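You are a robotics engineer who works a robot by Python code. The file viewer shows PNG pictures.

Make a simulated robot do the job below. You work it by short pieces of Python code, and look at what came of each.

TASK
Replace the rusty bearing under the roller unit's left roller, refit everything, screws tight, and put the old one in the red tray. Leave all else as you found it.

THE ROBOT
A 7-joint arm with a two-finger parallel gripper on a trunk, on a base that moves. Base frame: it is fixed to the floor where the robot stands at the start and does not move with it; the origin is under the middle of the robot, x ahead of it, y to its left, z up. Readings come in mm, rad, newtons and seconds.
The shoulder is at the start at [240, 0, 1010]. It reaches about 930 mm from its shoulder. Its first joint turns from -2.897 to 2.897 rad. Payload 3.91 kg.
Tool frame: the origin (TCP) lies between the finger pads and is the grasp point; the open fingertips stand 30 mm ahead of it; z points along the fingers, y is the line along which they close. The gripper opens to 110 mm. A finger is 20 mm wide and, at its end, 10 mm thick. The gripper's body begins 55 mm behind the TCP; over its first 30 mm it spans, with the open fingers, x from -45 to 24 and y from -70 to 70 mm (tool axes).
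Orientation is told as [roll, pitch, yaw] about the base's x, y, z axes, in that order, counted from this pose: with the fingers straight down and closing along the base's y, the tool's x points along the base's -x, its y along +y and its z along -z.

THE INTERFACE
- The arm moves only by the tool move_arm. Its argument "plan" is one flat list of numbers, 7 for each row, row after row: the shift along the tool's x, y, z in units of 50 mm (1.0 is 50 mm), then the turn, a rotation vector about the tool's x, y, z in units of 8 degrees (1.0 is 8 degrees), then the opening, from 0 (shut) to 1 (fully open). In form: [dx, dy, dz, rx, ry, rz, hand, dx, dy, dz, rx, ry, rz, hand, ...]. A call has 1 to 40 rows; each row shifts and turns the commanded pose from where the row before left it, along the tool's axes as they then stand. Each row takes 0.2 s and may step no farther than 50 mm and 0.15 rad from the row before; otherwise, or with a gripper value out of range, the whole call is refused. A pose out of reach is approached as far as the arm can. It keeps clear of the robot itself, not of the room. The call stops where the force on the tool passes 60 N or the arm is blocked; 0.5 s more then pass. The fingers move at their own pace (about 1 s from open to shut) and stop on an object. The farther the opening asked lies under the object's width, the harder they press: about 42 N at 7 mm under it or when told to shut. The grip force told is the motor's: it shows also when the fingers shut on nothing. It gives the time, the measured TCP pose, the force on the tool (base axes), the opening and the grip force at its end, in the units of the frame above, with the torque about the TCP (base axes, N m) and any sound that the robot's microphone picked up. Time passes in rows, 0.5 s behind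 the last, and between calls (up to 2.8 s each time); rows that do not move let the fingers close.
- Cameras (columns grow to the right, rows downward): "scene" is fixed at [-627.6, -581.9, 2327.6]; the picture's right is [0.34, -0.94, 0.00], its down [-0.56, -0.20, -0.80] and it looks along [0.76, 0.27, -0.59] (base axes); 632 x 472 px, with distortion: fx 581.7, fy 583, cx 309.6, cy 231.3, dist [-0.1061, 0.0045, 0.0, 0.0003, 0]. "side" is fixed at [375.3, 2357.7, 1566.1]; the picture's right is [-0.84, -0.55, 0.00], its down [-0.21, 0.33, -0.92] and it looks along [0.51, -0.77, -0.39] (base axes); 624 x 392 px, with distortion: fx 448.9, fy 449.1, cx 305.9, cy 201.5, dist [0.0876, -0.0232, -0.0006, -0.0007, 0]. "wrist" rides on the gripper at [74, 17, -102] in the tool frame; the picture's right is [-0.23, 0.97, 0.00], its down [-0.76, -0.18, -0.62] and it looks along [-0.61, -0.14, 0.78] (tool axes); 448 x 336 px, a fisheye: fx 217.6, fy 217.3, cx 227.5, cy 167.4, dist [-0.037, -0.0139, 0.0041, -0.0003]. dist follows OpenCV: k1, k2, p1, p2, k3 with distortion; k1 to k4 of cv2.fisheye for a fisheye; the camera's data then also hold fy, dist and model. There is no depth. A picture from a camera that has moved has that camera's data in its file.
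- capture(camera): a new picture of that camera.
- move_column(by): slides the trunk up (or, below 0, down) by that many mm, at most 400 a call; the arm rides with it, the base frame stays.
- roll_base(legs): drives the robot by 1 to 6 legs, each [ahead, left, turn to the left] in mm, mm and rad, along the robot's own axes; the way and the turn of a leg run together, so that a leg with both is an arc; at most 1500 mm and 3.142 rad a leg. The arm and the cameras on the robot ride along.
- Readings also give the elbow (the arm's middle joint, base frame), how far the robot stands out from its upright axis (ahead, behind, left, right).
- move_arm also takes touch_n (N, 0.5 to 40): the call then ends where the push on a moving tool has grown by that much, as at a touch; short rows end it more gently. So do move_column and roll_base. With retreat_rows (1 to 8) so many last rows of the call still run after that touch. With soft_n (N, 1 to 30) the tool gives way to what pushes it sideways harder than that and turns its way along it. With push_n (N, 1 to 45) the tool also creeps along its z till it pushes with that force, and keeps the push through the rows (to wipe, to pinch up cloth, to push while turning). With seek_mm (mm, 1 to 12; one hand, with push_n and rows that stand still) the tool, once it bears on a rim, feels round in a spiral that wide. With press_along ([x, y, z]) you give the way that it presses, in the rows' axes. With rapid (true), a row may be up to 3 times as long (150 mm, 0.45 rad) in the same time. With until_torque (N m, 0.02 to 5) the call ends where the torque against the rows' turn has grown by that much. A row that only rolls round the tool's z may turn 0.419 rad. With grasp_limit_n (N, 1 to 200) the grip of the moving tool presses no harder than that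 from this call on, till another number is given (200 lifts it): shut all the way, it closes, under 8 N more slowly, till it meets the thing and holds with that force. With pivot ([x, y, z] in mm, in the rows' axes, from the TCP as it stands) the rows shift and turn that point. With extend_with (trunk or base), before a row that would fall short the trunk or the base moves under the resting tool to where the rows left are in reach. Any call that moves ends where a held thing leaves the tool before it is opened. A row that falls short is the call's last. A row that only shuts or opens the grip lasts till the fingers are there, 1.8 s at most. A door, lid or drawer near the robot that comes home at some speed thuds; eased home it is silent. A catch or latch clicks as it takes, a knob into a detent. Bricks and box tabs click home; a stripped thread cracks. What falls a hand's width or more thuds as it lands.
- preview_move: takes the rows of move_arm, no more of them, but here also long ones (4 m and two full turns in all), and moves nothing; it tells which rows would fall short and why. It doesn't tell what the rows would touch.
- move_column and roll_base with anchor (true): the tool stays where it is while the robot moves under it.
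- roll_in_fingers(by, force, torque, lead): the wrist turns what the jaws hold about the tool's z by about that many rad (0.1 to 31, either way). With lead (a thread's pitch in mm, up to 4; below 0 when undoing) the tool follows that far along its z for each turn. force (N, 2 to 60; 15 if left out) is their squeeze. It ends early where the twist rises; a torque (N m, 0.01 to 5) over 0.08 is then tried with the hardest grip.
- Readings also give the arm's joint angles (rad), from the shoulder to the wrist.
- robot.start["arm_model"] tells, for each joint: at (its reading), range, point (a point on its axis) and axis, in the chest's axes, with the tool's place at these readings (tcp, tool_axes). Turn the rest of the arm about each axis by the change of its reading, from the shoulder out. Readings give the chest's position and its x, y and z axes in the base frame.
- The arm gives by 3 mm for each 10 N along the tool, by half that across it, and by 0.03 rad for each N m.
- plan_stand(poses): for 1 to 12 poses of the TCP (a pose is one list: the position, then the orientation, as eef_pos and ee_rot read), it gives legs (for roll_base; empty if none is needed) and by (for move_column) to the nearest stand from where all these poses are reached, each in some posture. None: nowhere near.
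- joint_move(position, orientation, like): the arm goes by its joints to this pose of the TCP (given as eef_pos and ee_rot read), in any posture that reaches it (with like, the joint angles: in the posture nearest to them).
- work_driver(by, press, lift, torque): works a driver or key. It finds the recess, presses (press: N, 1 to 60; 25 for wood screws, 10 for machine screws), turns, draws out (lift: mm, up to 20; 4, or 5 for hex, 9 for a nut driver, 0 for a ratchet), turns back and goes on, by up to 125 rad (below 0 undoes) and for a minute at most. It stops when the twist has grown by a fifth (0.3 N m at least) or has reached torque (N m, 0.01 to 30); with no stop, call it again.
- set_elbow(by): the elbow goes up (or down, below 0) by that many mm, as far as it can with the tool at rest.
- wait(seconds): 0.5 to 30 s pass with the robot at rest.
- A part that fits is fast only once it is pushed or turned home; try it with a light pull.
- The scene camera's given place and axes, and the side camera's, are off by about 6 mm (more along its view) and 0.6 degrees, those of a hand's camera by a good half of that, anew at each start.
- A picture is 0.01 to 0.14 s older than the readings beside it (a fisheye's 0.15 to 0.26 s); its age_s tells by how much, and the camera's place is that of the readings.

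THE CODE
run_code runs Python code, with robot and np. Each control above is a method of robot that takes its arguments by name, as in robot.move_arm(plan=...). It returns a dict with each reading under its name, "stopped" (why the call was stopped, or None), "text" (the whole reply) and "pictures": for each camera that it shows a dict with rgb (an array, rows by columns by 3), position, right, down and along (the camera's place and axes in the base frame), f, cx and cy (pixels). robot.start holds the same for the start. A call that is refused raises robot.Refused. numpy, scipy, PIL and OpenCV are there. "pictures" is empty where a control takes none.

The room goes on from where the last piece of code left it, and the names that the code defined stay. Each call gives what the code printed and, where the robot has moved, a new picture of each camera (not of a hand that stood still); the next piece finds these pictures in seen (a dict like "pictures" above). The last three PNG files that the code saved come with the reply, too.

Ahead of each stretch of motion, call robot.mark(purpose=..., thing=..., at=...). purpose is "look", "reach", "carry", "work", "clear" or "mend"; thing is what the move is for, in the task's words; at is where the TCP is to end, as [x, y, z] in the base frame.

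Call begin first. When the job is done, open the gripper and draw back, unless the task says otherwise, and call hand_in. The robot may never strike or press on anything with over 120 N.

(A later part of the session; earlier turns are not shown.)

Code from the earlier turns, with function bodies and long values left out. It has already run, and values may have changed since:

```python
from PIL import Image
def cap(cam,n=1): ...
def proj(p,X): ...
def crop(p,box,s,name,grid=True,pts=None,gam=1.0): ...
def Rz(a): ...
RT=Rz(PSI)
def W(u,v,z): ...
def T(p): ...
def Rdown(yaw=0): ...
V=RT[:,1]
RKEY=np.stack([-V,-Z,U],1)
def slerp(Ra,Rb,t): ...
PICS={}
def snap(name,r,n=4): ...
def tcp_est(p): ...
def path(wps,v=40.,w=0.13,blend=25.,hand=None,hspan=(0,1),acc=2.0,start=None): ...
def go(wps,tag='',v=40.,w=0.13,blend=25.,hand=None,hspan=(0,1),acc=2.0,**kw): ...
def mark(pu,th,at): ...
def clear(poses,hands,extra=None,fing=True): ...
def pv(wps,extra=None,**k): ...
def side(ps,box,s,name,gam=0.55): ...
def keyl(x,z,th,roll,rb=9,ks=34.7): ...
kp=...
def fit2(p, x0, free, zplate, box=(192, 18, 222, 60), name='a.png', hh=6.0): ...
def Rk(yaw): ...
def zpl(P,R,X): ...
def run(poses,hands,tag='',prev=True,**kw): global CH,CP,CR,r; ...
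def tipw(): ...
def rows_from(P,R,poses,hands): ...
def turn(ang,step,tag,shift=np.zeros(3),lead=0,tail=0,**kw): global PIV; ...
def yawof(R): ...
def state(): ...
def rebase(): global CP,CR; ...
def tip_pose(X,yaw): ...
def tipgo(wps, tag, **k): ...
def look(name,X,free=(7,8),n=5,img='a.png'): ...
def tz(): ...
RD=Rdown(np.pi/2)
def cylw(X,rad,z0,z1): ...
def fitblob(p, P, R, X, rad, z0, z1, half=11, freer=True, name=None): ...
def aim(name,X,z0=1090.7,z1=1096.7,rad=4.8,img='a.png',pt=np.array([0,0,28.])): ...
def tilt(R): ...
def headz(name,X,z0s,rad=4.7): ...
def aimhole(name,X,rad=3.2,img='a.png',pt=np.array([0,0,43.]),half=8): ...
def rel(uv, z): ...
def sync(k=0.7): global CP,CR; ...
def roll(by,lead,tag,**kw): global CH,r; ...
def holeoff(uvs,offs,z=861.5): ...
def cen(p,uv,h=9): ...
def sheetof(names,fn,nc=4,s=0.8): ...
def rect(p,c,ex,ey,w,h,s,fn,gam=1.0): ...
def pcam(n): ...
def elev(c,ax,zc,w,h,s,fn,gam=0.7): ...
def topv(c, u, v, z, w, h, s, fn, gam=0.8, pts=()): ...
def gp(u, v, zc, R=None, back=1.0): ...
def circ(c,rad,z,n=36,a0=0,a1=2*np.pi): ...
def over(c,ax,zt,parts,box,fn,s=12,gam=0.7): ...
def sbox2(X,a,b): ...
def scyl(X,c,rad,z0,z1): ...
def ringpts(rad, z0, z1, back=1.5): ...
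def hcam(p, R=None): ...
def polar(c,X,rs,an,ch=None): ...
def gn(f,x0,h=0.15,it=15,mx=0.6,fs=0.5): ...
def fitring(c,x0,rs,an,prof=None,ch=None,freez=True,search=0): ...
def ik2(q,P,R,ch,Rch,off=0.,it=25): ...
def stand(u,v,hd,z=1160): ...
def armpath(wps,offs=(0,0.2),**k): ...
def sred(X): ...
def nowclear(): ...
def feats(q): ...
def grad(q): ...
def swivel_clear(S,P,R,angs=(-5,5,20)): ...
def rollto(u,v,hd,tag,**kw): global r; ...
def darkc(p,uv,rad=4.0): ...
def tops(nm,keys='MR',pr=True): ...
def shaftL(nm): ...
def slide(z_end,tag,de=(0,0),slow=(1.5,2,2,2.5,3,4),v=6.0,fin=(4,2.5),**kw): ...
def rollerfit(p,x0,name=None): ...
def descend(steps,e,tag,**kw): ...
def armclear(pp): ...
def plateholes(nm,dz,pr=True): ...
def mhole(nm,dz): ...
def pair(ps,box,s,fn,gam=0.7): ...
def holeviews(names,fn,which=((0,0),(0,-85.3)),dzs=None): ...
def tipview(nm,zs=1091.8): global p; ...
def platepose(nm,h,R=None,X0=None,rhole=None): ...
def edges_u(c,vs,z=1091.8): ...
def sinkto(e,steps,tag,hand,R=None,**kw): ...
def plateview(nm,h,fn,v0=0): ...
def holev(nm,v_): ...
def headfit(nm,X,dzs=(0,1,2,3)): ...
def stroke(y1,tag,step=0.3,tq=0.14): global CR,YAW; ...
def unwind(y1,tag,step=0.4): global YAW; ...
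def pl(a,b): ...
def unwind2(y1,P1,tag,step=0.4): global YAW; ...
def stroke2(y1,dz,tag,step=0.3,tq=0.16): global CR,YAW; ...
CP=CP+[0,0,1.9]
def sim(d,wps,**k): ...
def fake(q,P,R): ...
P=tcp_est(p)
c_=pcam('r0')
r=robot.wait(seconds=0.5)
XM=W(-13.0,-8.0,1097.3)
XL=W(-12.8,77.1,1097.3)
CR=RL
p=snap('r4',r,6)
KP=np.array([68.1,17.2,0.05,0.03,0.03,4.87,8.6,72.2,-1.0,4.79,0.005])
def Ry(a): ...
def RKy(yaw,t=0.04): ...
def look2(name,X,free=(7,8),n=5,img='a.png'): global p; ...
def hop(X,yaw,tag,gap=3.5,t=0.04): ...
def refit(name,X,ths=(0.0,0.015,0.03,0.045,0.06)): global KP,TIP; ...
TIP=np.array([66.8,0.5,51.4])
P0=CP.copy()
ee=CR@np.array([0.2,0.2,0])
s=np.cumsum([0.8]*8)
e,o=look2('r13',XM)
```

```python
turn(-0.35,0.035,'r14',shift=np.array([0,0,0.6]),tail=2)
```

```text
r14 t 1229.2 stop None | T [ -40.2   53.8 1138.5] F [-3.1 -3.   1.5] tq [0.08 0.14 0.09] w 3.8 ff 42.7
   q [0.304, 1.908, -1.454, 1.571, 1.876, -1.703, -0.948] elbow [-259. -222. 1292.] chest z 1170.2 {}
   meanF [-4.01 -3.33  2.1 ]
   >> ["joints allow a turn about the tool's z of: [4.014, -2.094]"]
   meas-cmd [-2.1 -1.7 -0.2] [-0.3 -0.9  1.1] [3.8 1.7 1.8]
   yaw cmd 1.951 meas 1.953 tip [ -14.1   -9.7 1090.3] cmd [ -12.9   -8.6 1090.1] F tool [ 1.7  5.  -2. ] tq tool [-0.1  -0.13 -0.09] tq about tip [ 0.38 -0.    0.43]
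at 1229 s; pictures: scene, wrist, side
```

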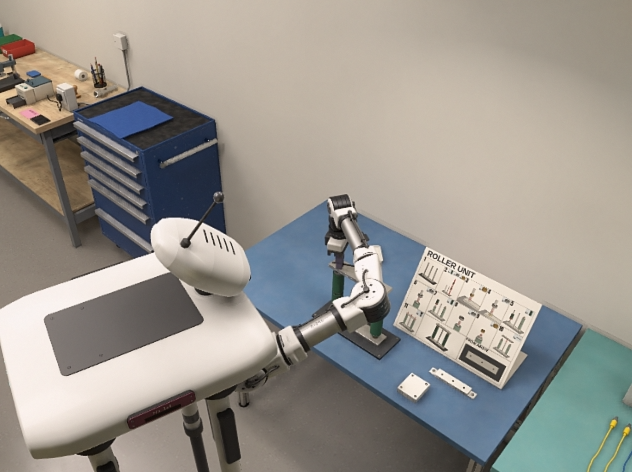

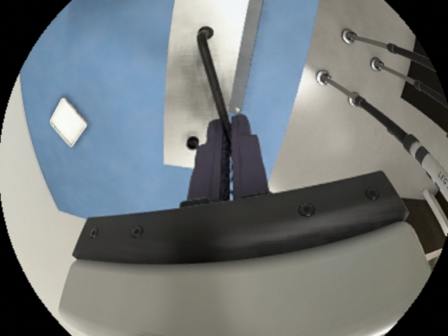

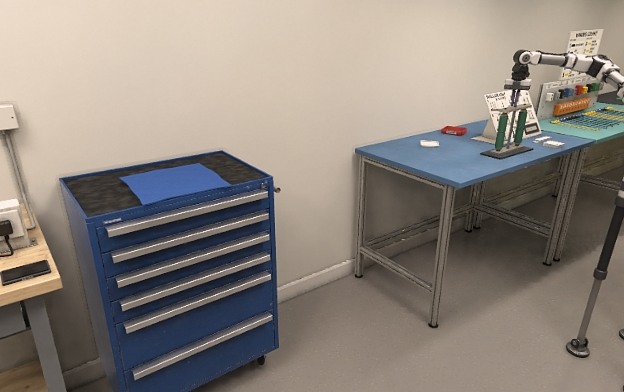

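```python
sh=CR@np.array([0.3,0.5,0]);sh[2]=0.3
turn(-0.27,0.034,'r15',shift=sh,tail=2)
e,o=look2('r15',XM)
```

```text
r15 t 1231.3 stop None | T [ -20.9   58.6 1140.7] F [-6.2 -2.2  2.8] tq [0.2  0.12 0.19] w 3.8 ff 42.1
   q [0.253, 1.925, -1.499, 1.471, 1.901, -1.705, -0.737] elbow [-256. -205. 1296.] chest z 1169.2 {}
   meanF [-6.26 -2.32  3.46]
   >> ["joints allow a turn about the tool's z of: [3.84, -2.269]"]
   meas-cmd [-0.4 -0.7  1.7] [-0.3 -2.1  1.4] [ 1.8 12.5  6.3]
   yaw cmd 1.681 meas 1.688 tip [ -13.8  -10.4 1091.8] cmd [ -13.3   -9.1 1090.4] F tool [ 1.7  6.5 -3.3] tq tool [-0.09 -0.21 -0.2 ] tq about tip [ 0.55 -0.16  0.63]
r15 head-tip table [1.62 0.92] tool [-0.74 -1.71] gap -6.9 key [68.4  16.7   0.04  0.   -0.01] tip [66.91  0.49 51.36] 53989 head at [ -11.6   -8.2 1094.6]
at 1231 s; pictures: scene, wrist, side, a.png
```

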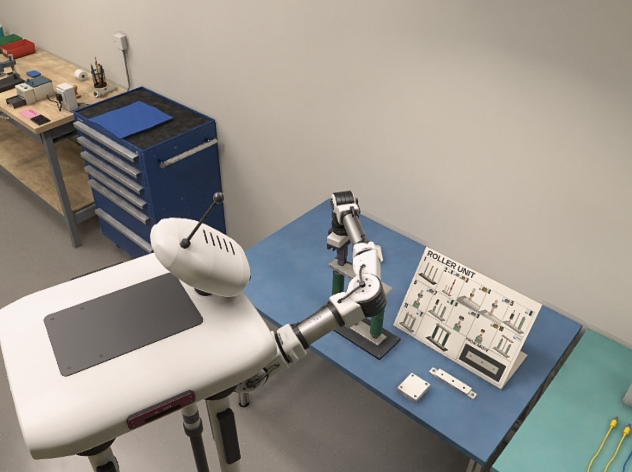

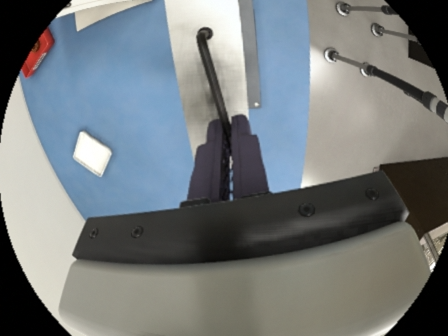

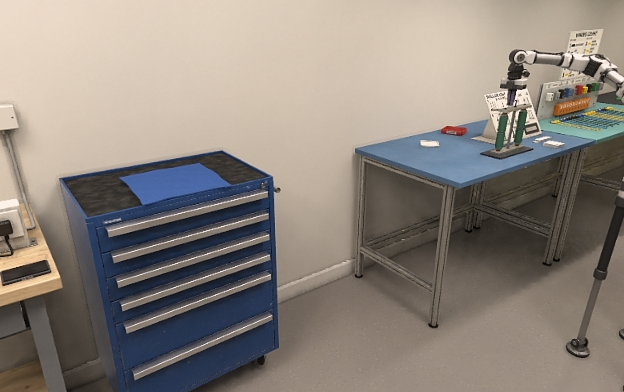

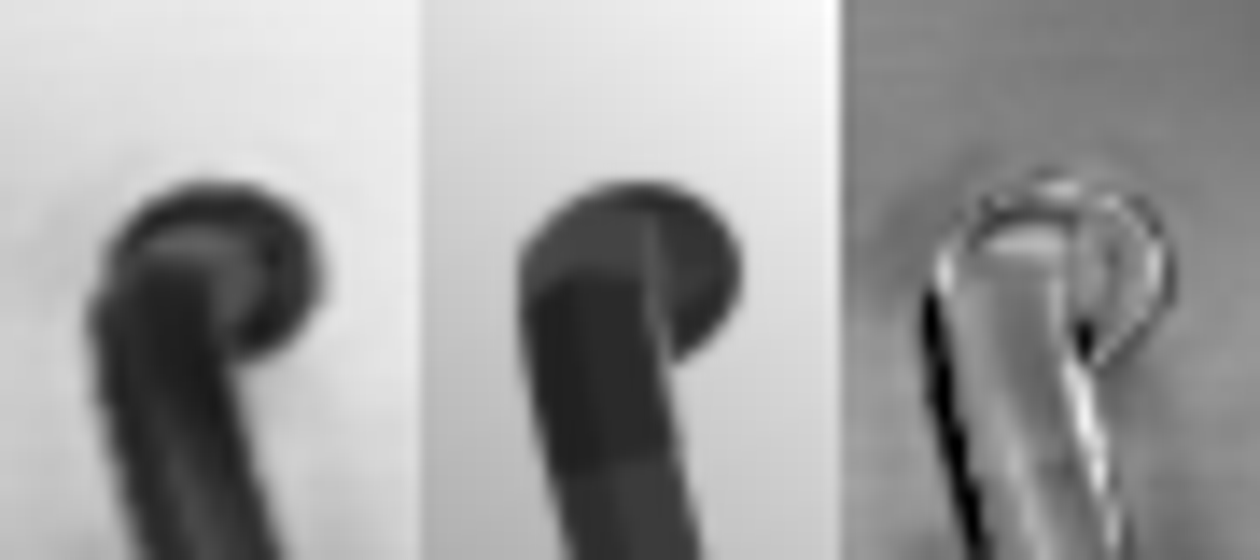

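```python
sync(0.6)
X0=tipw();Ra=Rz(0.06)@CR@Ry(-0.012)
ps=[(X0-Ra@TIP,Ra),(X0+[0,0,1.0]-Ra@TIP,Ra)]+[(X0+[0,0,dz]-Ra@TIP,Ra) for dz in (3,6,10)]
X1=np.r_[XL[:2],1097.3+3.0];R1=RKy(2.7,0.03)
pp,hs=path([(X0+[0,0,22],Ra),(X1+[0,0,12],R1),(X1,R1)],start=(X0+[0,0,10],Ra,0),v=13,w=0.09,acc=2,blend=8)
ps+=[(x-R@TIP,R) for x,R in pp]
print(len(ps),clear(ps[5:],[4]*len(ps[5:]),keyl(68,17,0.05,0)[::8]))
mark('work','left screw',XL+[0,0,-4]-R1@TIP)
run(ps,[0]*len(ps),'r16');sync(0.6);state()
e,o=look2('r16',XL)
side([PICS['r5'],PICS['r11'],PICS['r12'],p],(192,20,220,48),11,'b.png',gam=0.5)
```

```text
19 {'M': (17.4, 0), 'R': (72.4, 0), 'L': (13.2, 13), 'top': (8.2, 13)}
r16 t 1235.4 stop None | T [ -75.3  109.3 1150.2] F [ 0.3 -0.7  0.1] tq [ 0.01 -0.01  0.  ] w 3.8 ff 41.8
   q [0.23, 1.869, -1.367, 1.651, 1.852, -1.742, -1.522] elbow [-245. -202. 1282.] chest z 1170.6 {}
   >> ["joints allow a turn about the tool's z of: [4.538, -1.396]"]
   meas-cmd [-1.   2.6  0.5] [-0.5  1.5  0.3] [-2.1 -6.8 -3. ]
   yaw cmd 2.698 meas 2.697 tip [ -13.3   78.9 1101.2] cmd [ -13.1   78.2 1100.8] F tool [ 0.5  0.5 -0.1] tq tool [ 0.01 -0.    0.  ] tq about tip [0.05 0.01 0.03]
r16 head-tip table [-0.   -2.39] tool [1.02 2.16] gap 3.5 key [68.4  16.7   0.04  0.   -0.01] tip [66.91  0.49 51.36] 52069 head at [ -13.1   75.8 1094.6]
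at 1235 s; pictures: scene, wrist, side, a.png, b.png
```

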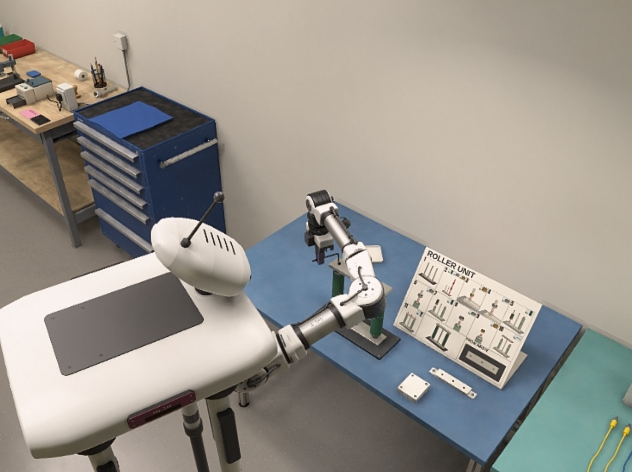

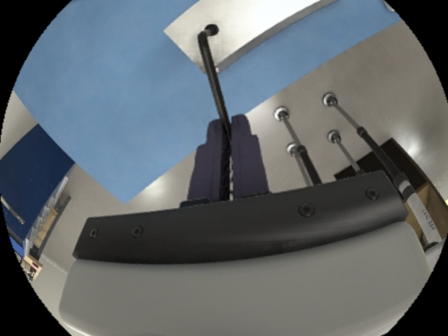

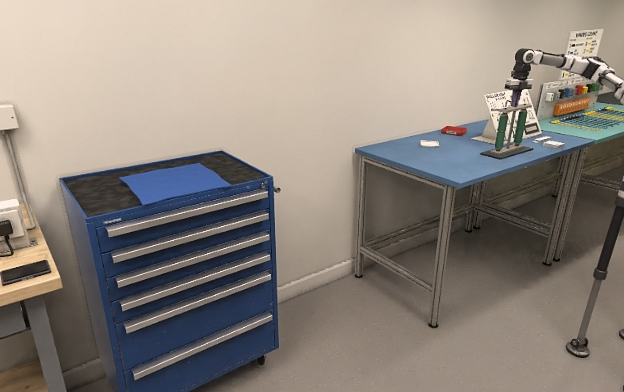

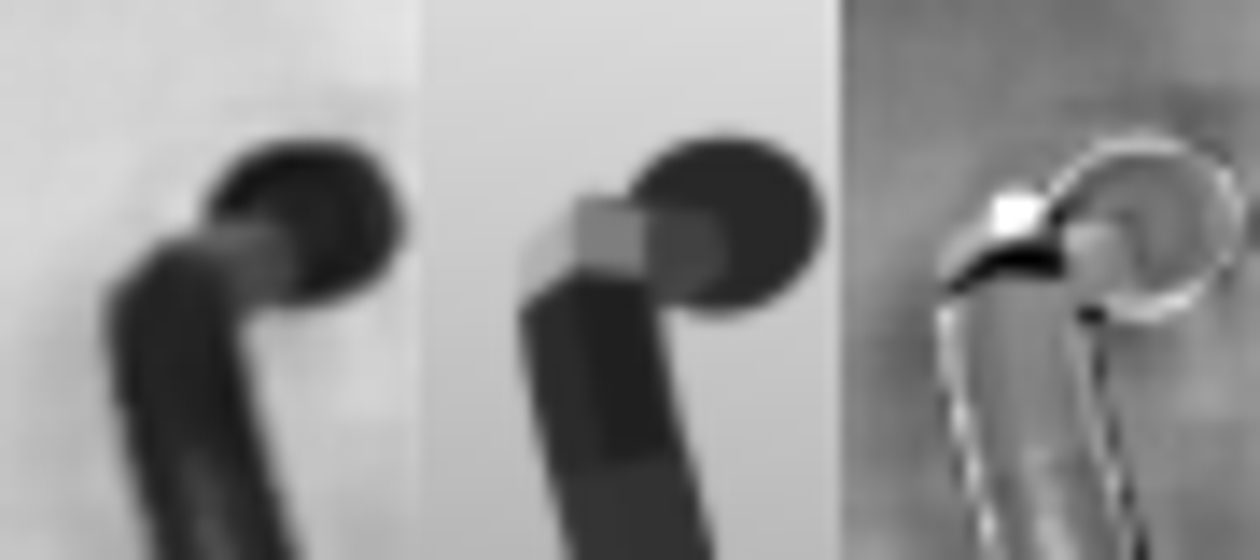

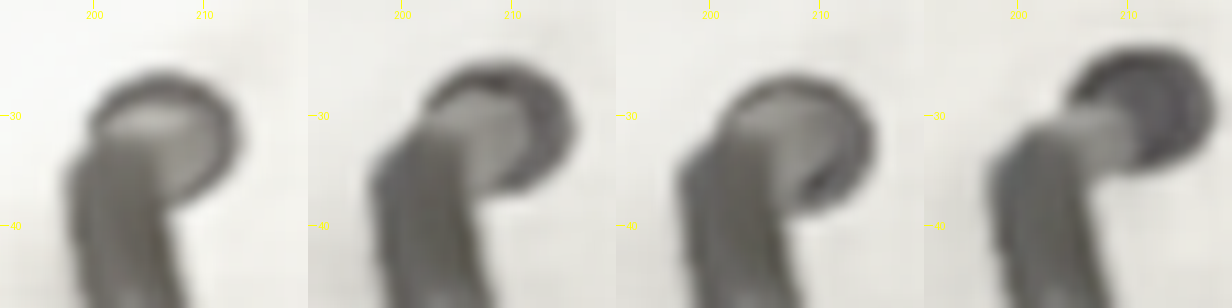

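```python
TIP=np.array([66.5,0.1,51.5]);KP[:4]=[68.1,16.9,0.046,0.03];KP[10]=0.0
ee=CR@np.array([1.3,2.55,0]);ee[2]=0;P0=CP.copy()
run([(P0+ee*0.8*a+[0,0,-z],CR) for a,z in ((0.4,0.5),(0.85,1.5),(1,2.6),(1,3.4))],[0]*4,'r17',touch_n=2.5);state()
e,o=look2('r17',XL)
```

```text
r17 t 1236.6 stop None | T [ -73.   105.5 1144.1] F [-0.3  0.5 -0.6] tq [0.02 0.01 0.02] w 3.8 ff 42.1
   q [0.239, 1.861, -1.37, 1.656, 1.845, -1.737, -1.525] elbow [-246. -207. 1280.] chest z 1170.6 {}
   >> ["joints allow a turn about the tool's z of: [4.538, -1.396]"]
   meas-cmd [ 1.8 -0.1 -2.4] [ 1.5 -1.2 -0.7] [ 0.1 -3.1 -1.2]
   yaw cmd 2.698 meas 2.697 tip [ -11.4   75.6 1095.9] cmd [ -13.1   76.4 1097.3] F tool [-0.5 -0.3  0.6] tq tool [ 0.01 -0.01 -0.02] tq about tip [-0.02 -0.05 -0.  ]
r17 head-tip table [-1.17  0.35] tool [-1.2   0.19] gap 0.1 key [68.1  16.9   0.05  0.03  0.  ] tip [66.5   0.03 51.56] 40118 head at [ -14.3   76.7 1094.5]
at 1237 s; pictures: scene, wrist, side, a.png
```

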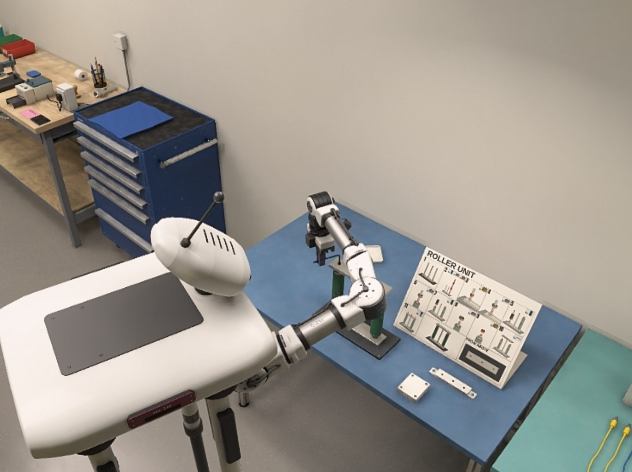

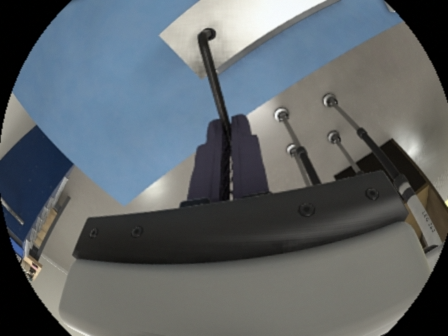

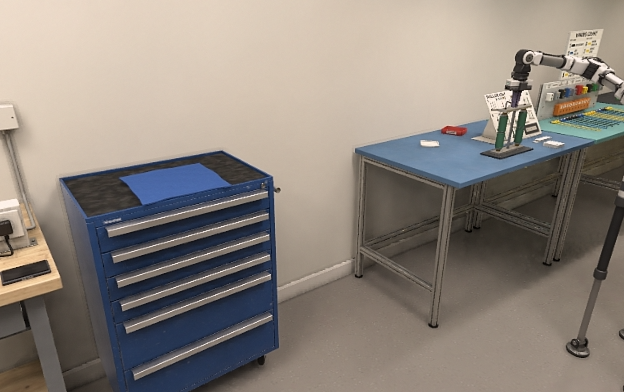

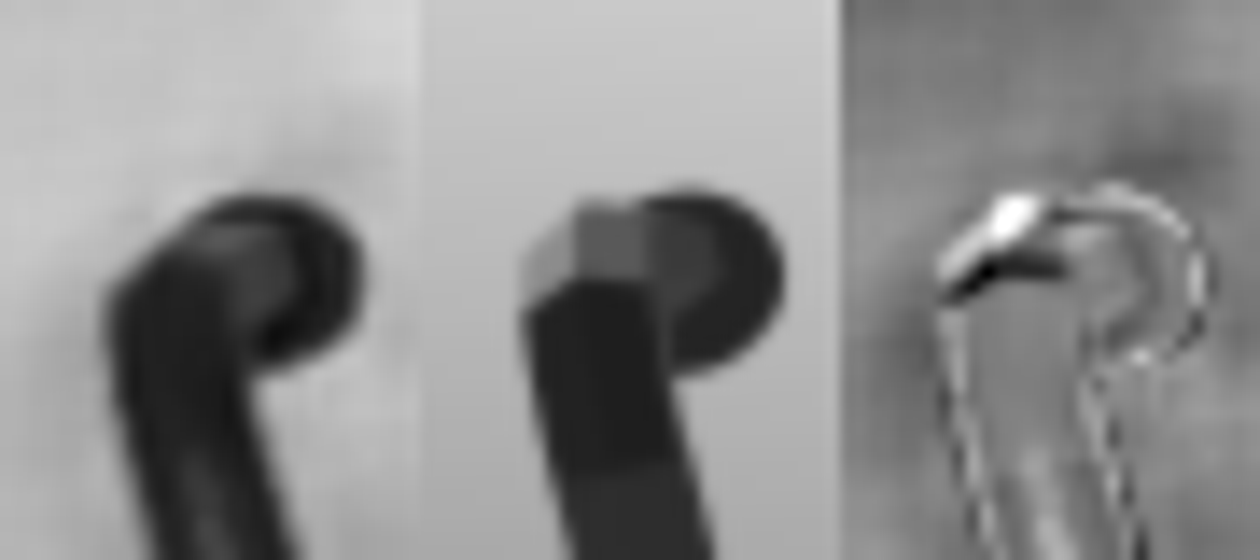

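```python
sync(0.0)
turn(-0.3,0.033,'r18',shift=e*0.5,lead=3,tail=2,push_n=2.5)
e,o=look2('r18',XL)
```

```text
r18 t 1240.1 stop None | T [ -63.7  123.  1141.1] F [-1.2  1.   0.7] tq [-0.03 -0.02 -0.04] w 3.8 ff 42.0
   q [0.176, 1.871, -1.407, 1.593, 1.84, -1.735, -1.236] elbow [-237. -183. 1282.] chest z 1170.6 {}
   meanF [-1.68  0.12  1.58]
   >> ["joints allow a turn about the tool's z of: [4.363, -1.745]"]
   meas-cmd [ 0.1  0.4 -0.4] [ 0.4 -0.8  0.4] [-5.1 -3.2 -1.3]
   yaw cmd 2.398 meas 2.397 tip [ -13.2   75.9 1092.7] cmd [ -13.6   76.4 1092.3] F tool [-1.3  1.1 -1.6] tq tool [-0.01  0.04  0.04] tq about tip [ 0.03 -0.03  0.03]
r18 head-tip table [-0.23  0.11] tool [-0.25  0.08] gap -5.0 key [68.1  16.9   0.05  0.03  0.  ] tip [66.5   0.03 51.56] 77009 head at [ -13.8   76.5 1094.5]
at 1240 s; pictures: scene, wrist, side, a.png
```

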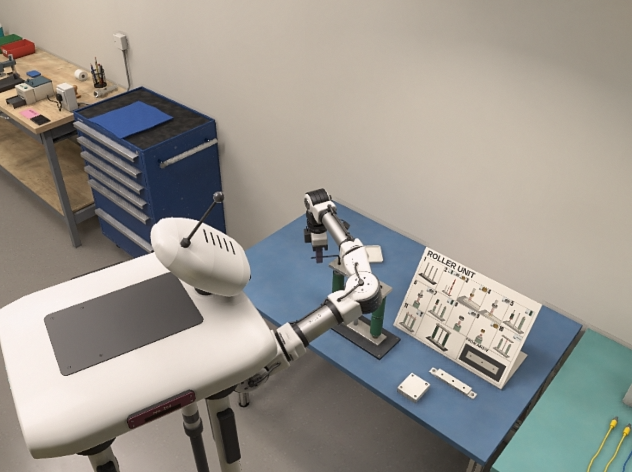

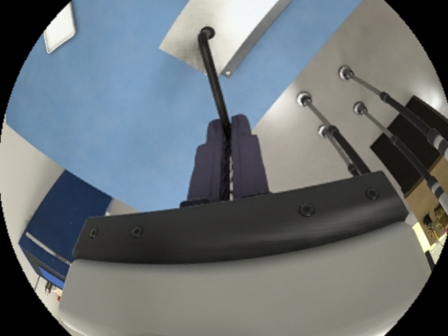

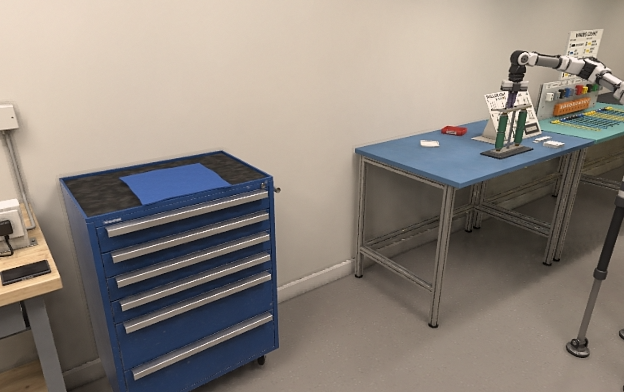

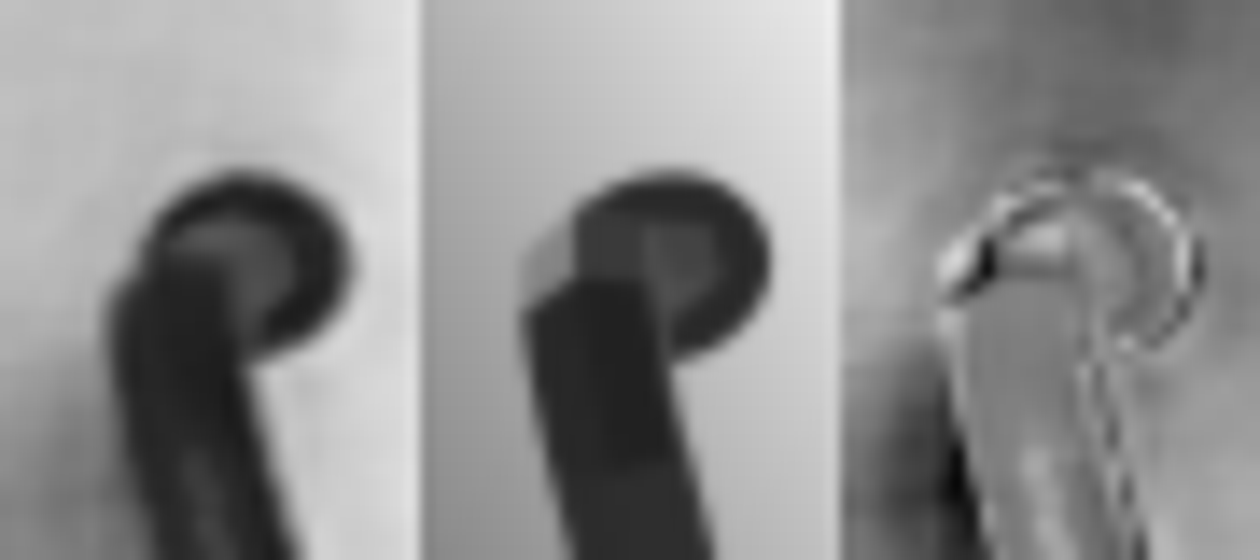

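```python
turn(-0.45,0.045,'r19',tail=2,push_n=2.0)
```

```text
r19 t 1242.7 stop None | T [ -38.8  138.8 1141.1] F [-3.8 -3.2  1.9] tq [0.15 0.14 0.19] w 3.8 ff 41.8
   q [0.091, 1.874, -1.449, 1.454, 1.838, -1.742, -0.845] elbow [-230. -155. 1281.] chest z 1170.6 {}
   meanF [-4.   -2.98  1.66]
   >> ["joints allow a turn about the tool's z of: [3.84, -2.094]"]
   meas-cmd [-0.1 -1.1 -0.1] [ 0.1 -1.8  0.2] [ 1.6 -0.9 -1.2]
   yaw cmd 1.948 meas 1.947 tip [ -13.6   75.  1092. ] cmd [ -13.6   76.4 1092. ] F tool [ 1.4  4.8 -1.6] tq tool [-0.07 -0.19 -0.19] tq about tip [ 0.4  -0.01  0.52]
at 1243 s; pictures: scene, wrist, side
```

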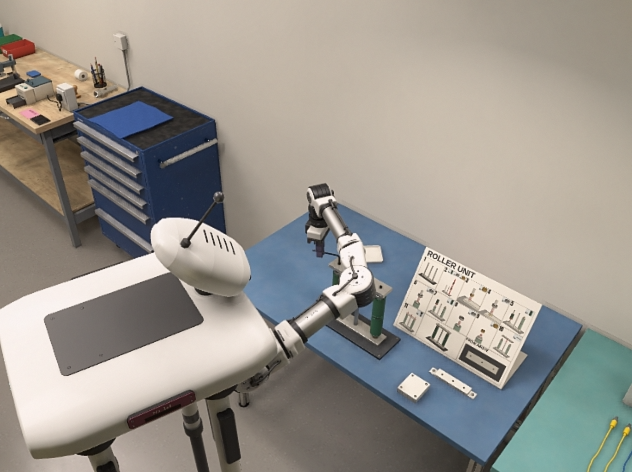

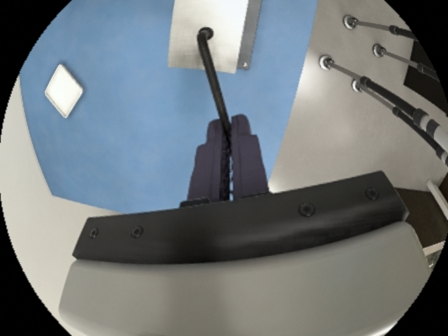

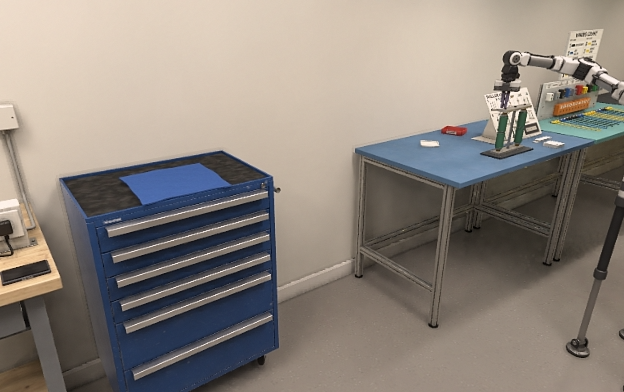

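```python
turn(-0.15,0.03,'r20',tail=2,push_n=2.0)
e,o=look2('r20',XL)
```

```text
r20 t 1244.3 stop None | T [ -29.8  143.2 1140.6] F [-4.4 -4.3  1.1] tq [0.18 0.15 0.23] w 3.8 ff 42.0
   q [0.063, 1.874, -1.463, 1.4, 1.836, -1.749, -0.723] elbow [-227. -148. 1282.] chest z 1170.0 {}
   meanF [-4.39 -3.98  3.23]
   >> ["joints allow a turn about the tool's z of: [3.84, -2.269]"]
   meas-cmd [-0.9  0.3 -0.2] [ 0.1 -0.4  0.2] [ 1.6  3.  -0.3]
   yaw cmd 1.798 meas 1.798 tip [ -14.2   76.4 1091.4] cmd [ -13.6   76.4 1091.6] F tool [ 3.   5.2 -3.1] tq tool [-0.09 -0.21 -0.23] tq about tip [ 0.59 -0.02  0.58]
r20 head-tip table [0.68 0.88] tool [-0.7  -0.86] gap -5.7 key [68.1  16.9   0.05  0.03  0.  ] tip [66.5   0.03 51.56] 41650 head at [ -12.9   77.3 1094.5]
at 1244 s; pictures: scene, wrist, side, a.png
```

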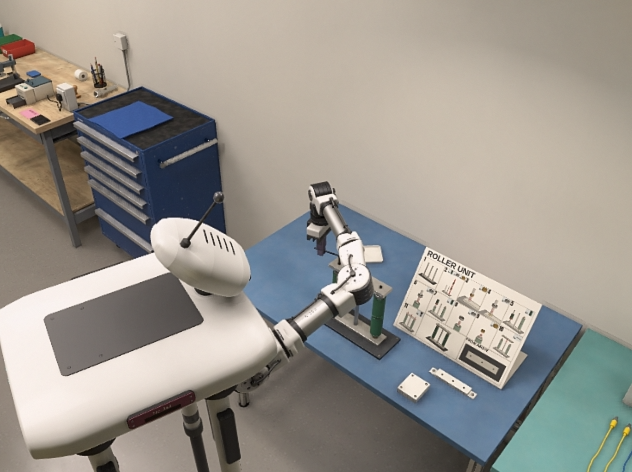

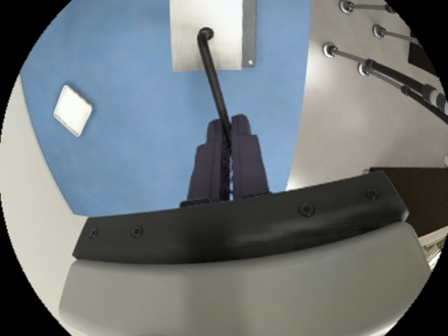

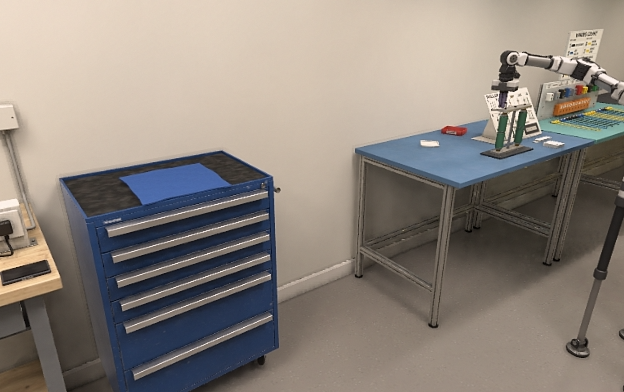

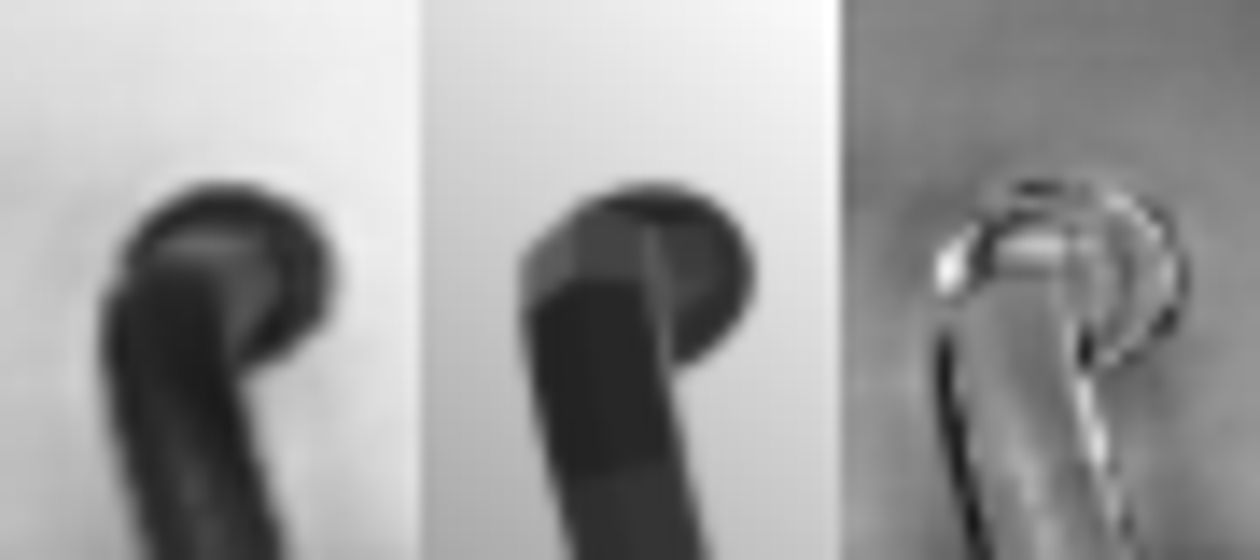

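```python
def sh(c,fn=None,s=2.6):
    b=W(106,-310,851);t=W(232,-310,1115);ey=(b-t)/np.linalg.norm(b-t)
    return rect(c,(b+t)/2,-V,ey,470,310,s,fn)
sc=cap('scene',12)
a=sh(sc);ims=[a]
for n in ['l10','r0','k0','w2']:
    ims.append(sh(pcam(n)))
Image.fromarray(np.vstack([ims[0],ims[1]])).save('a.png');Image.fromarray(np.vstack([ims[2],ims[4]])).save('b.png')
```

```text
at 1244 s; pictures: a.png, b.png
```

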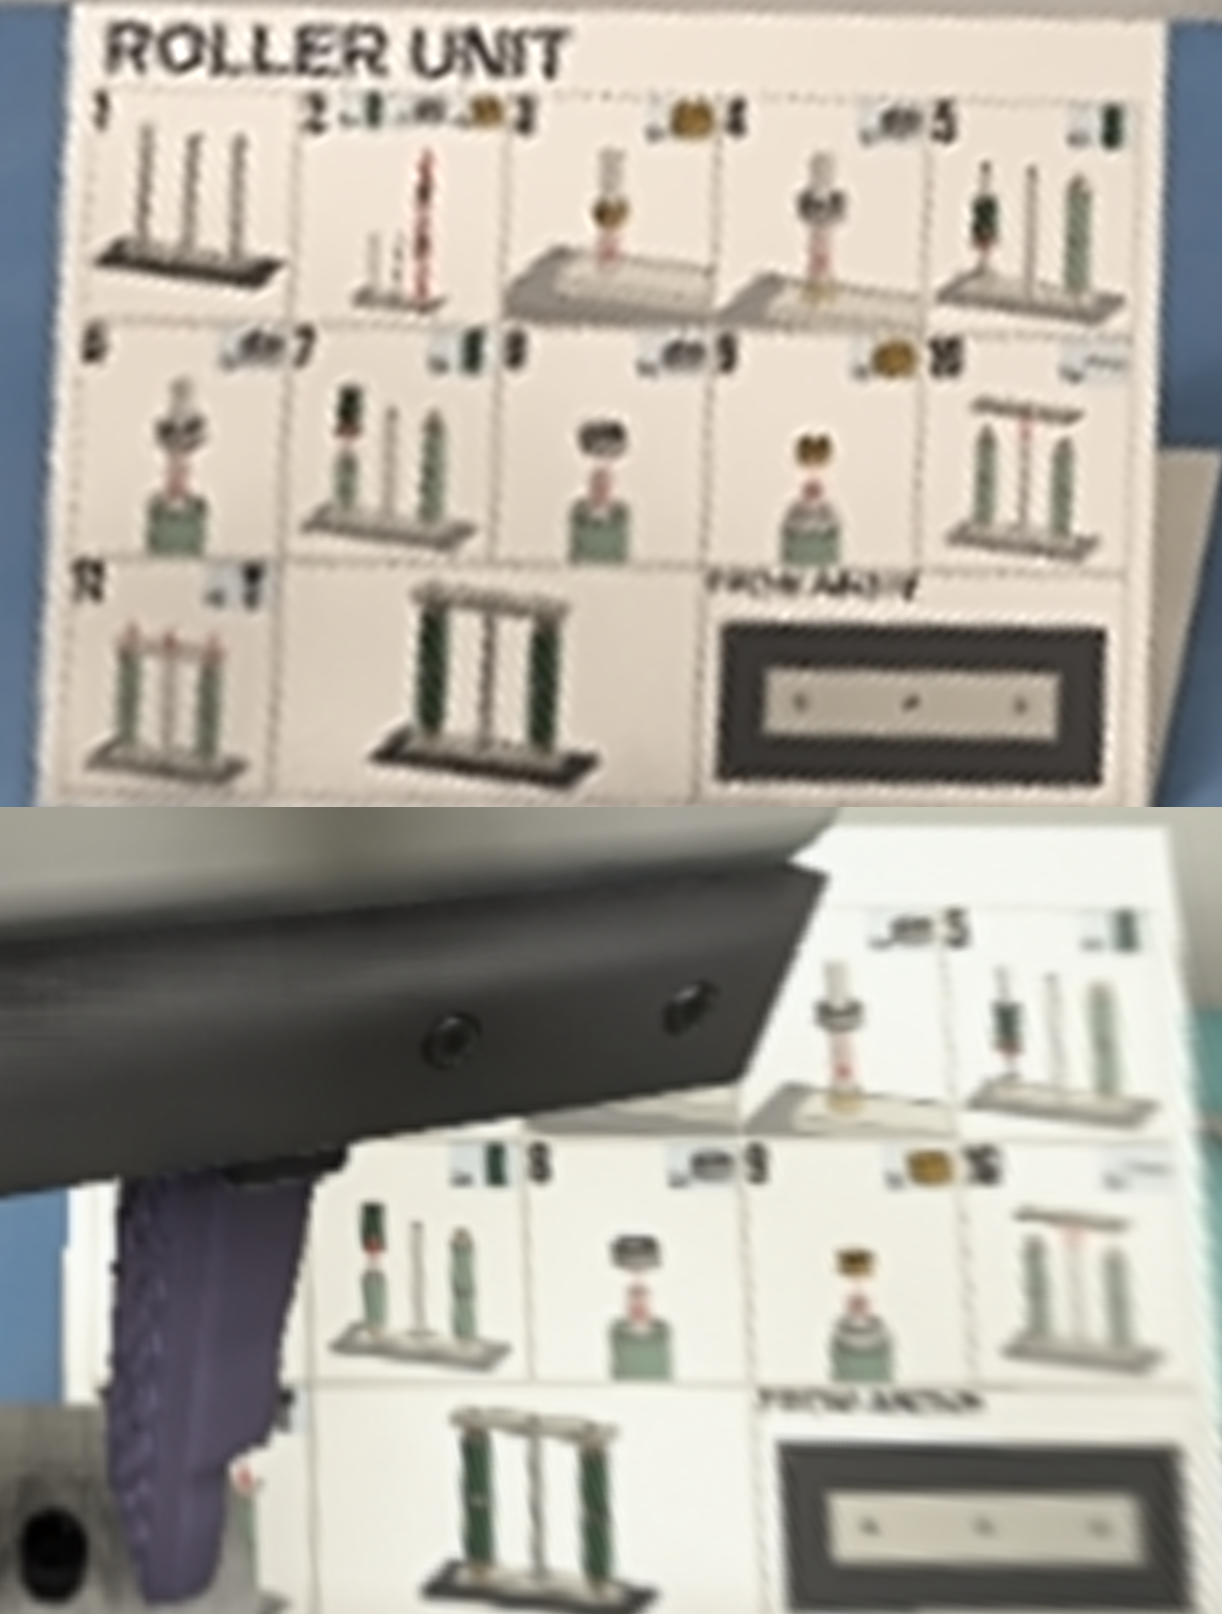

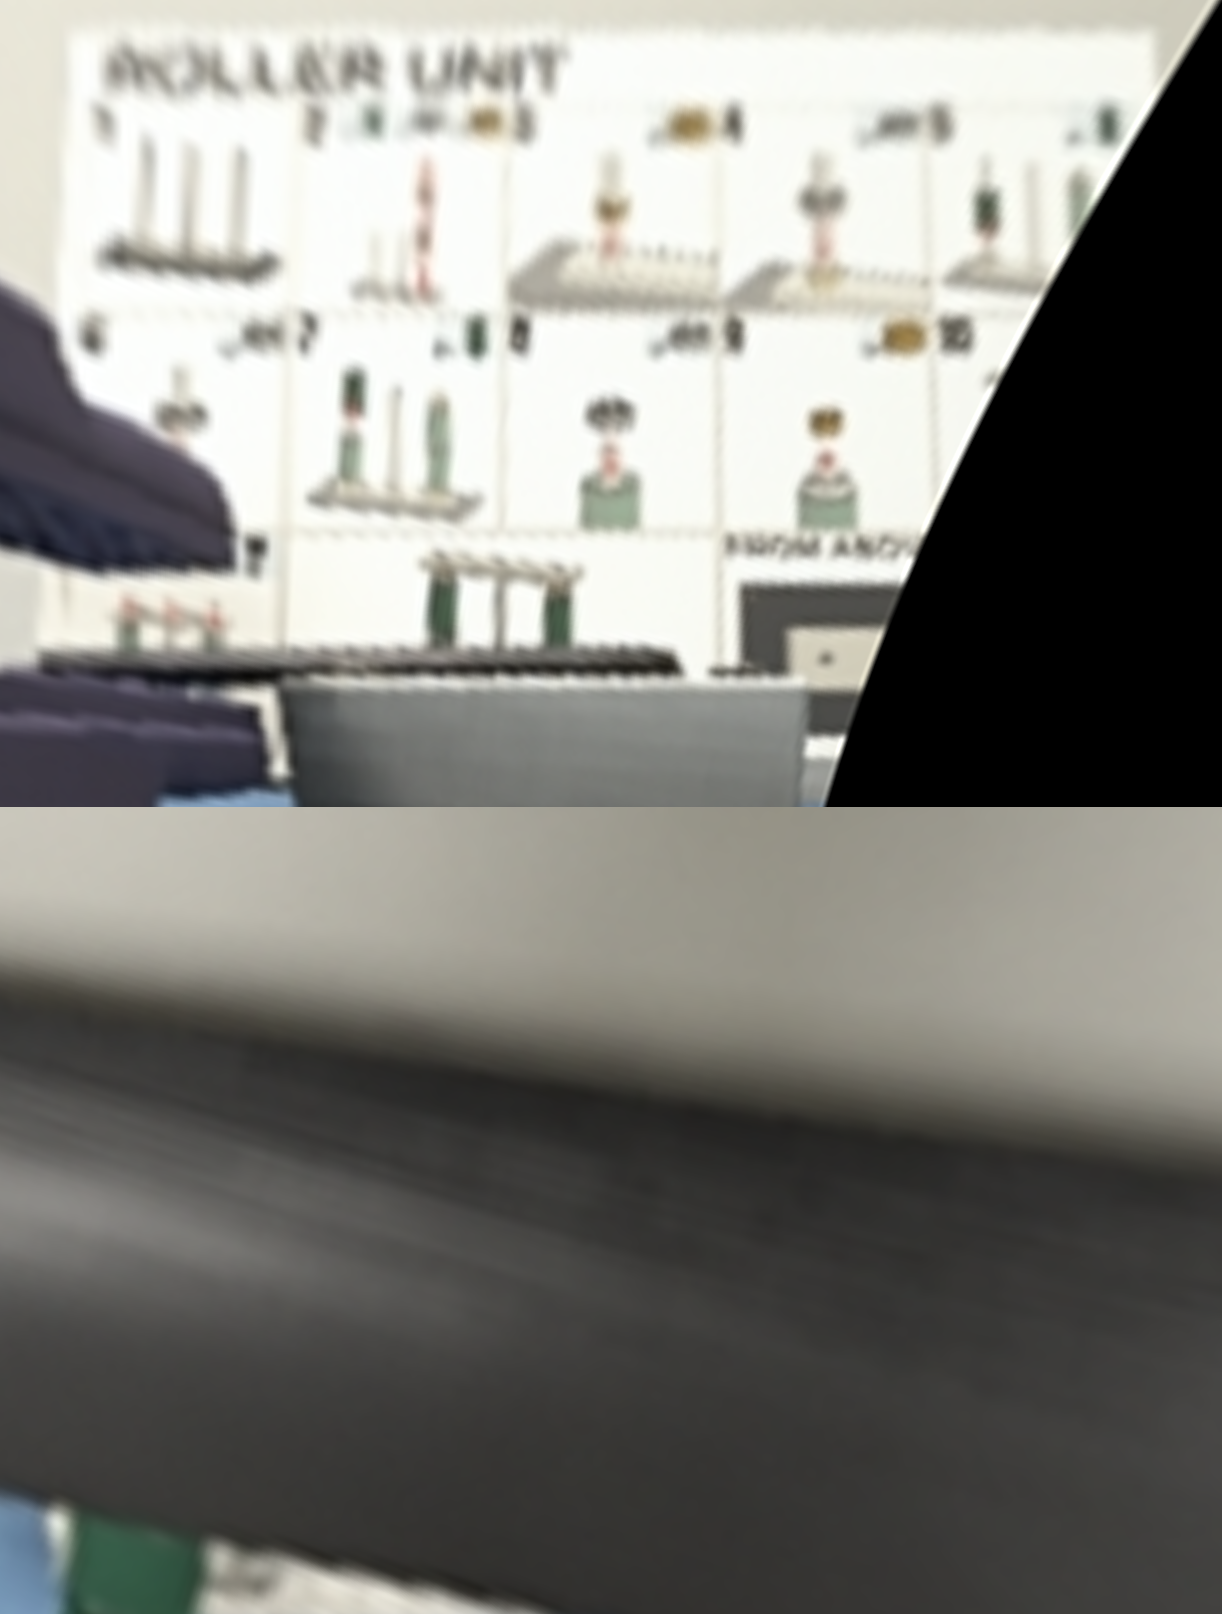

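```python
sync(0.6)
X0=tipw();Ra=Rz(0.06)@CR@Ry(-0.012)
ps=[(X0-Ra@TIP,Ra),(X0+[0,0,1.0]-Ra@TIP,Ra)]+[(X0+[0,0,dz]-Ra@TIP,Ra) for dz in (3,6,11)]
RS_=Rz(-0.046)@RKEY;PS=W(-133.5,-256.8,872.0)
over_=W(-142,-256,898)
wps=[(ps[-1][0]+[0,0,30],Ra),(W(-55,-130,1195),Rdown(1.75)),(W(-85,-245,1135),RD),(W(-135,-256,985),slerp(RD,RS_,0.5)),(over_+[0,0,35],slerp(RD,RS_,0.93)),(over_,RS_)]
pp,hs=path(wps,start=(ps[-1][0],Ra,0),v=27,w=0.09,acc=3.5)
print(len(pp),clear(pp,[4]*len(pp),keyl(68,17,0.05,0)[::8]))
mark('clear','left screw',ps[-1][0])
run(ps,[0]*len(ps),'r21');state()
```

```text
37 {'table': (14.9, 36), 'block': (15.0, 36), 'M': (49.3, 5), 'R': (53.1, 8), 'L': (19.3, 0), 'top': (14.3, 0)}
r21 t 1245.8 stop None | T [ -32.2  139.8 1153. ] F [ 0.3  0.  -0.4] tq [-0.    0.01 -0.03] w 3.8 ff 42.5
   q [0.077, 1.878, -1.433, 1.41, 1.84, -1.763, -0.77] elbow [-228. -151. 1282.] chest z 1170.0 {}
   >> ["joints allow a turn about the tool's z of: [3.84, -2.269]"]
   meas-cmd [ 0.7 -1.4  0.4] [ 1.  -1.2 -0.4] [ 1.  -3.8 -8. ]
   yaw cmd 1.858 meas 1.850 tip [ -13.4   75.  1102.5] cmd [ -13.9   76.4 1102.5] F tool [ 0.1 -0.3  0.4] tq tool [-0.01  0.    0.03] tq about tip [-0.03  0.02 -0.05]
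at 1246 s; pictures: scene, wrist, side
```

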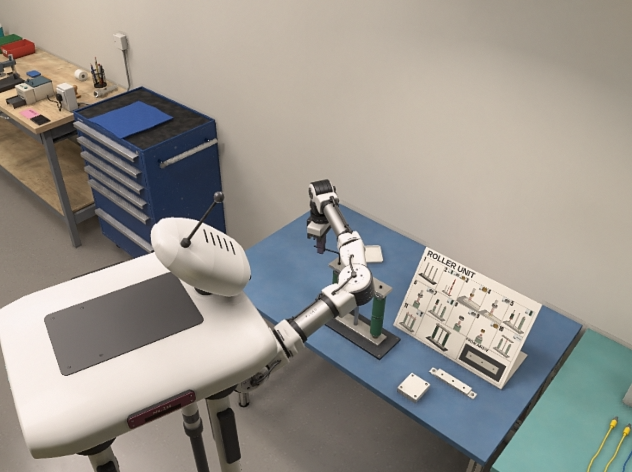

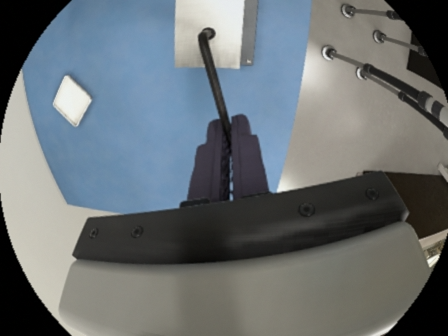

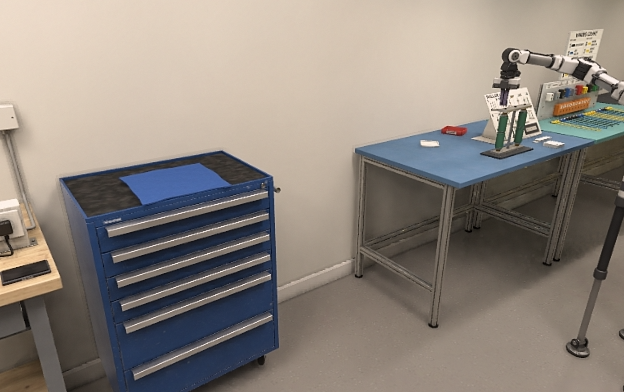

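```python
sync(0.8)
wps=[(CP+[0,0,30],CR),(W(-55,-130,1195),Rdown(1.75)),(W(-85,-245,1135),RD),(W(-135,-256,985),slerp(RD,RS_,0.5)),(over_+[0,0,35],slerp(RD,RS_,0.93)),(over_,RS_)]
print(pv(wps,keyl(68,17,0.05,0)[::8],v=27,w=0.09,acc=3.5))
mark('carry','hex key',PS)
go(wps,'r22',v=27,w=0.09,acc=3.5)
p=snap('r22',r,6);c_=pcam('r22');P=tcp_est(p)
kp=P+keyl(68.1,16.9,0.046,0)[::14]@p['Rt'].T
crop(p,(180,10,290,150),7,'a.png',gam=0.7,pts=proj(c_,kp));print(T(P),(p['Rt'].T@RT).round(3))
```

```text
("would fall short: row 35 (row 35: the arm would meet the robot's body; short by 10.0 mm and 0.052 rad; another posture of the arm reaches the last pose; with ex", 37, {'table': (14.9, 36), 'block': (16.7, 36), 'M': (49.4, 5), 'R': (53.1, 8), 'L': (19.3, 0), 'top': (14.3, 0)})
Traceback (most recent call last):
  File "code278", line 5, in <module>
    go(wps,'r22',v=27,w=0.09,acc=3.5)
    ~~^^^^^^^^^^^^^^^^^^^^^^^^^^^^^^^
  File "code21", line 50, in go
    poses,hands=path(wps,v,w,blend,hand,hspan,acc);return run(poses,hands,tag,**kw)
                                                          ~~~^^^^^^^^^^^^^^^^^^^^^^
  File "code55", line 9, in run
    if 'fall short' in t: raise RuntimeError(t)
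                          ^^^^^^^^^^^^^^^^^^^^^
RuntimeError: would fall short: row 35 (row 35: the arm would meet the robot's body; short by 10.0 mm and 0.052 rad; another posture of the arm reaches the last pose; with extend_with the robot looks for a place from which the rows are in reach)
at 1246 s; pictures: scene, wrist, side
```

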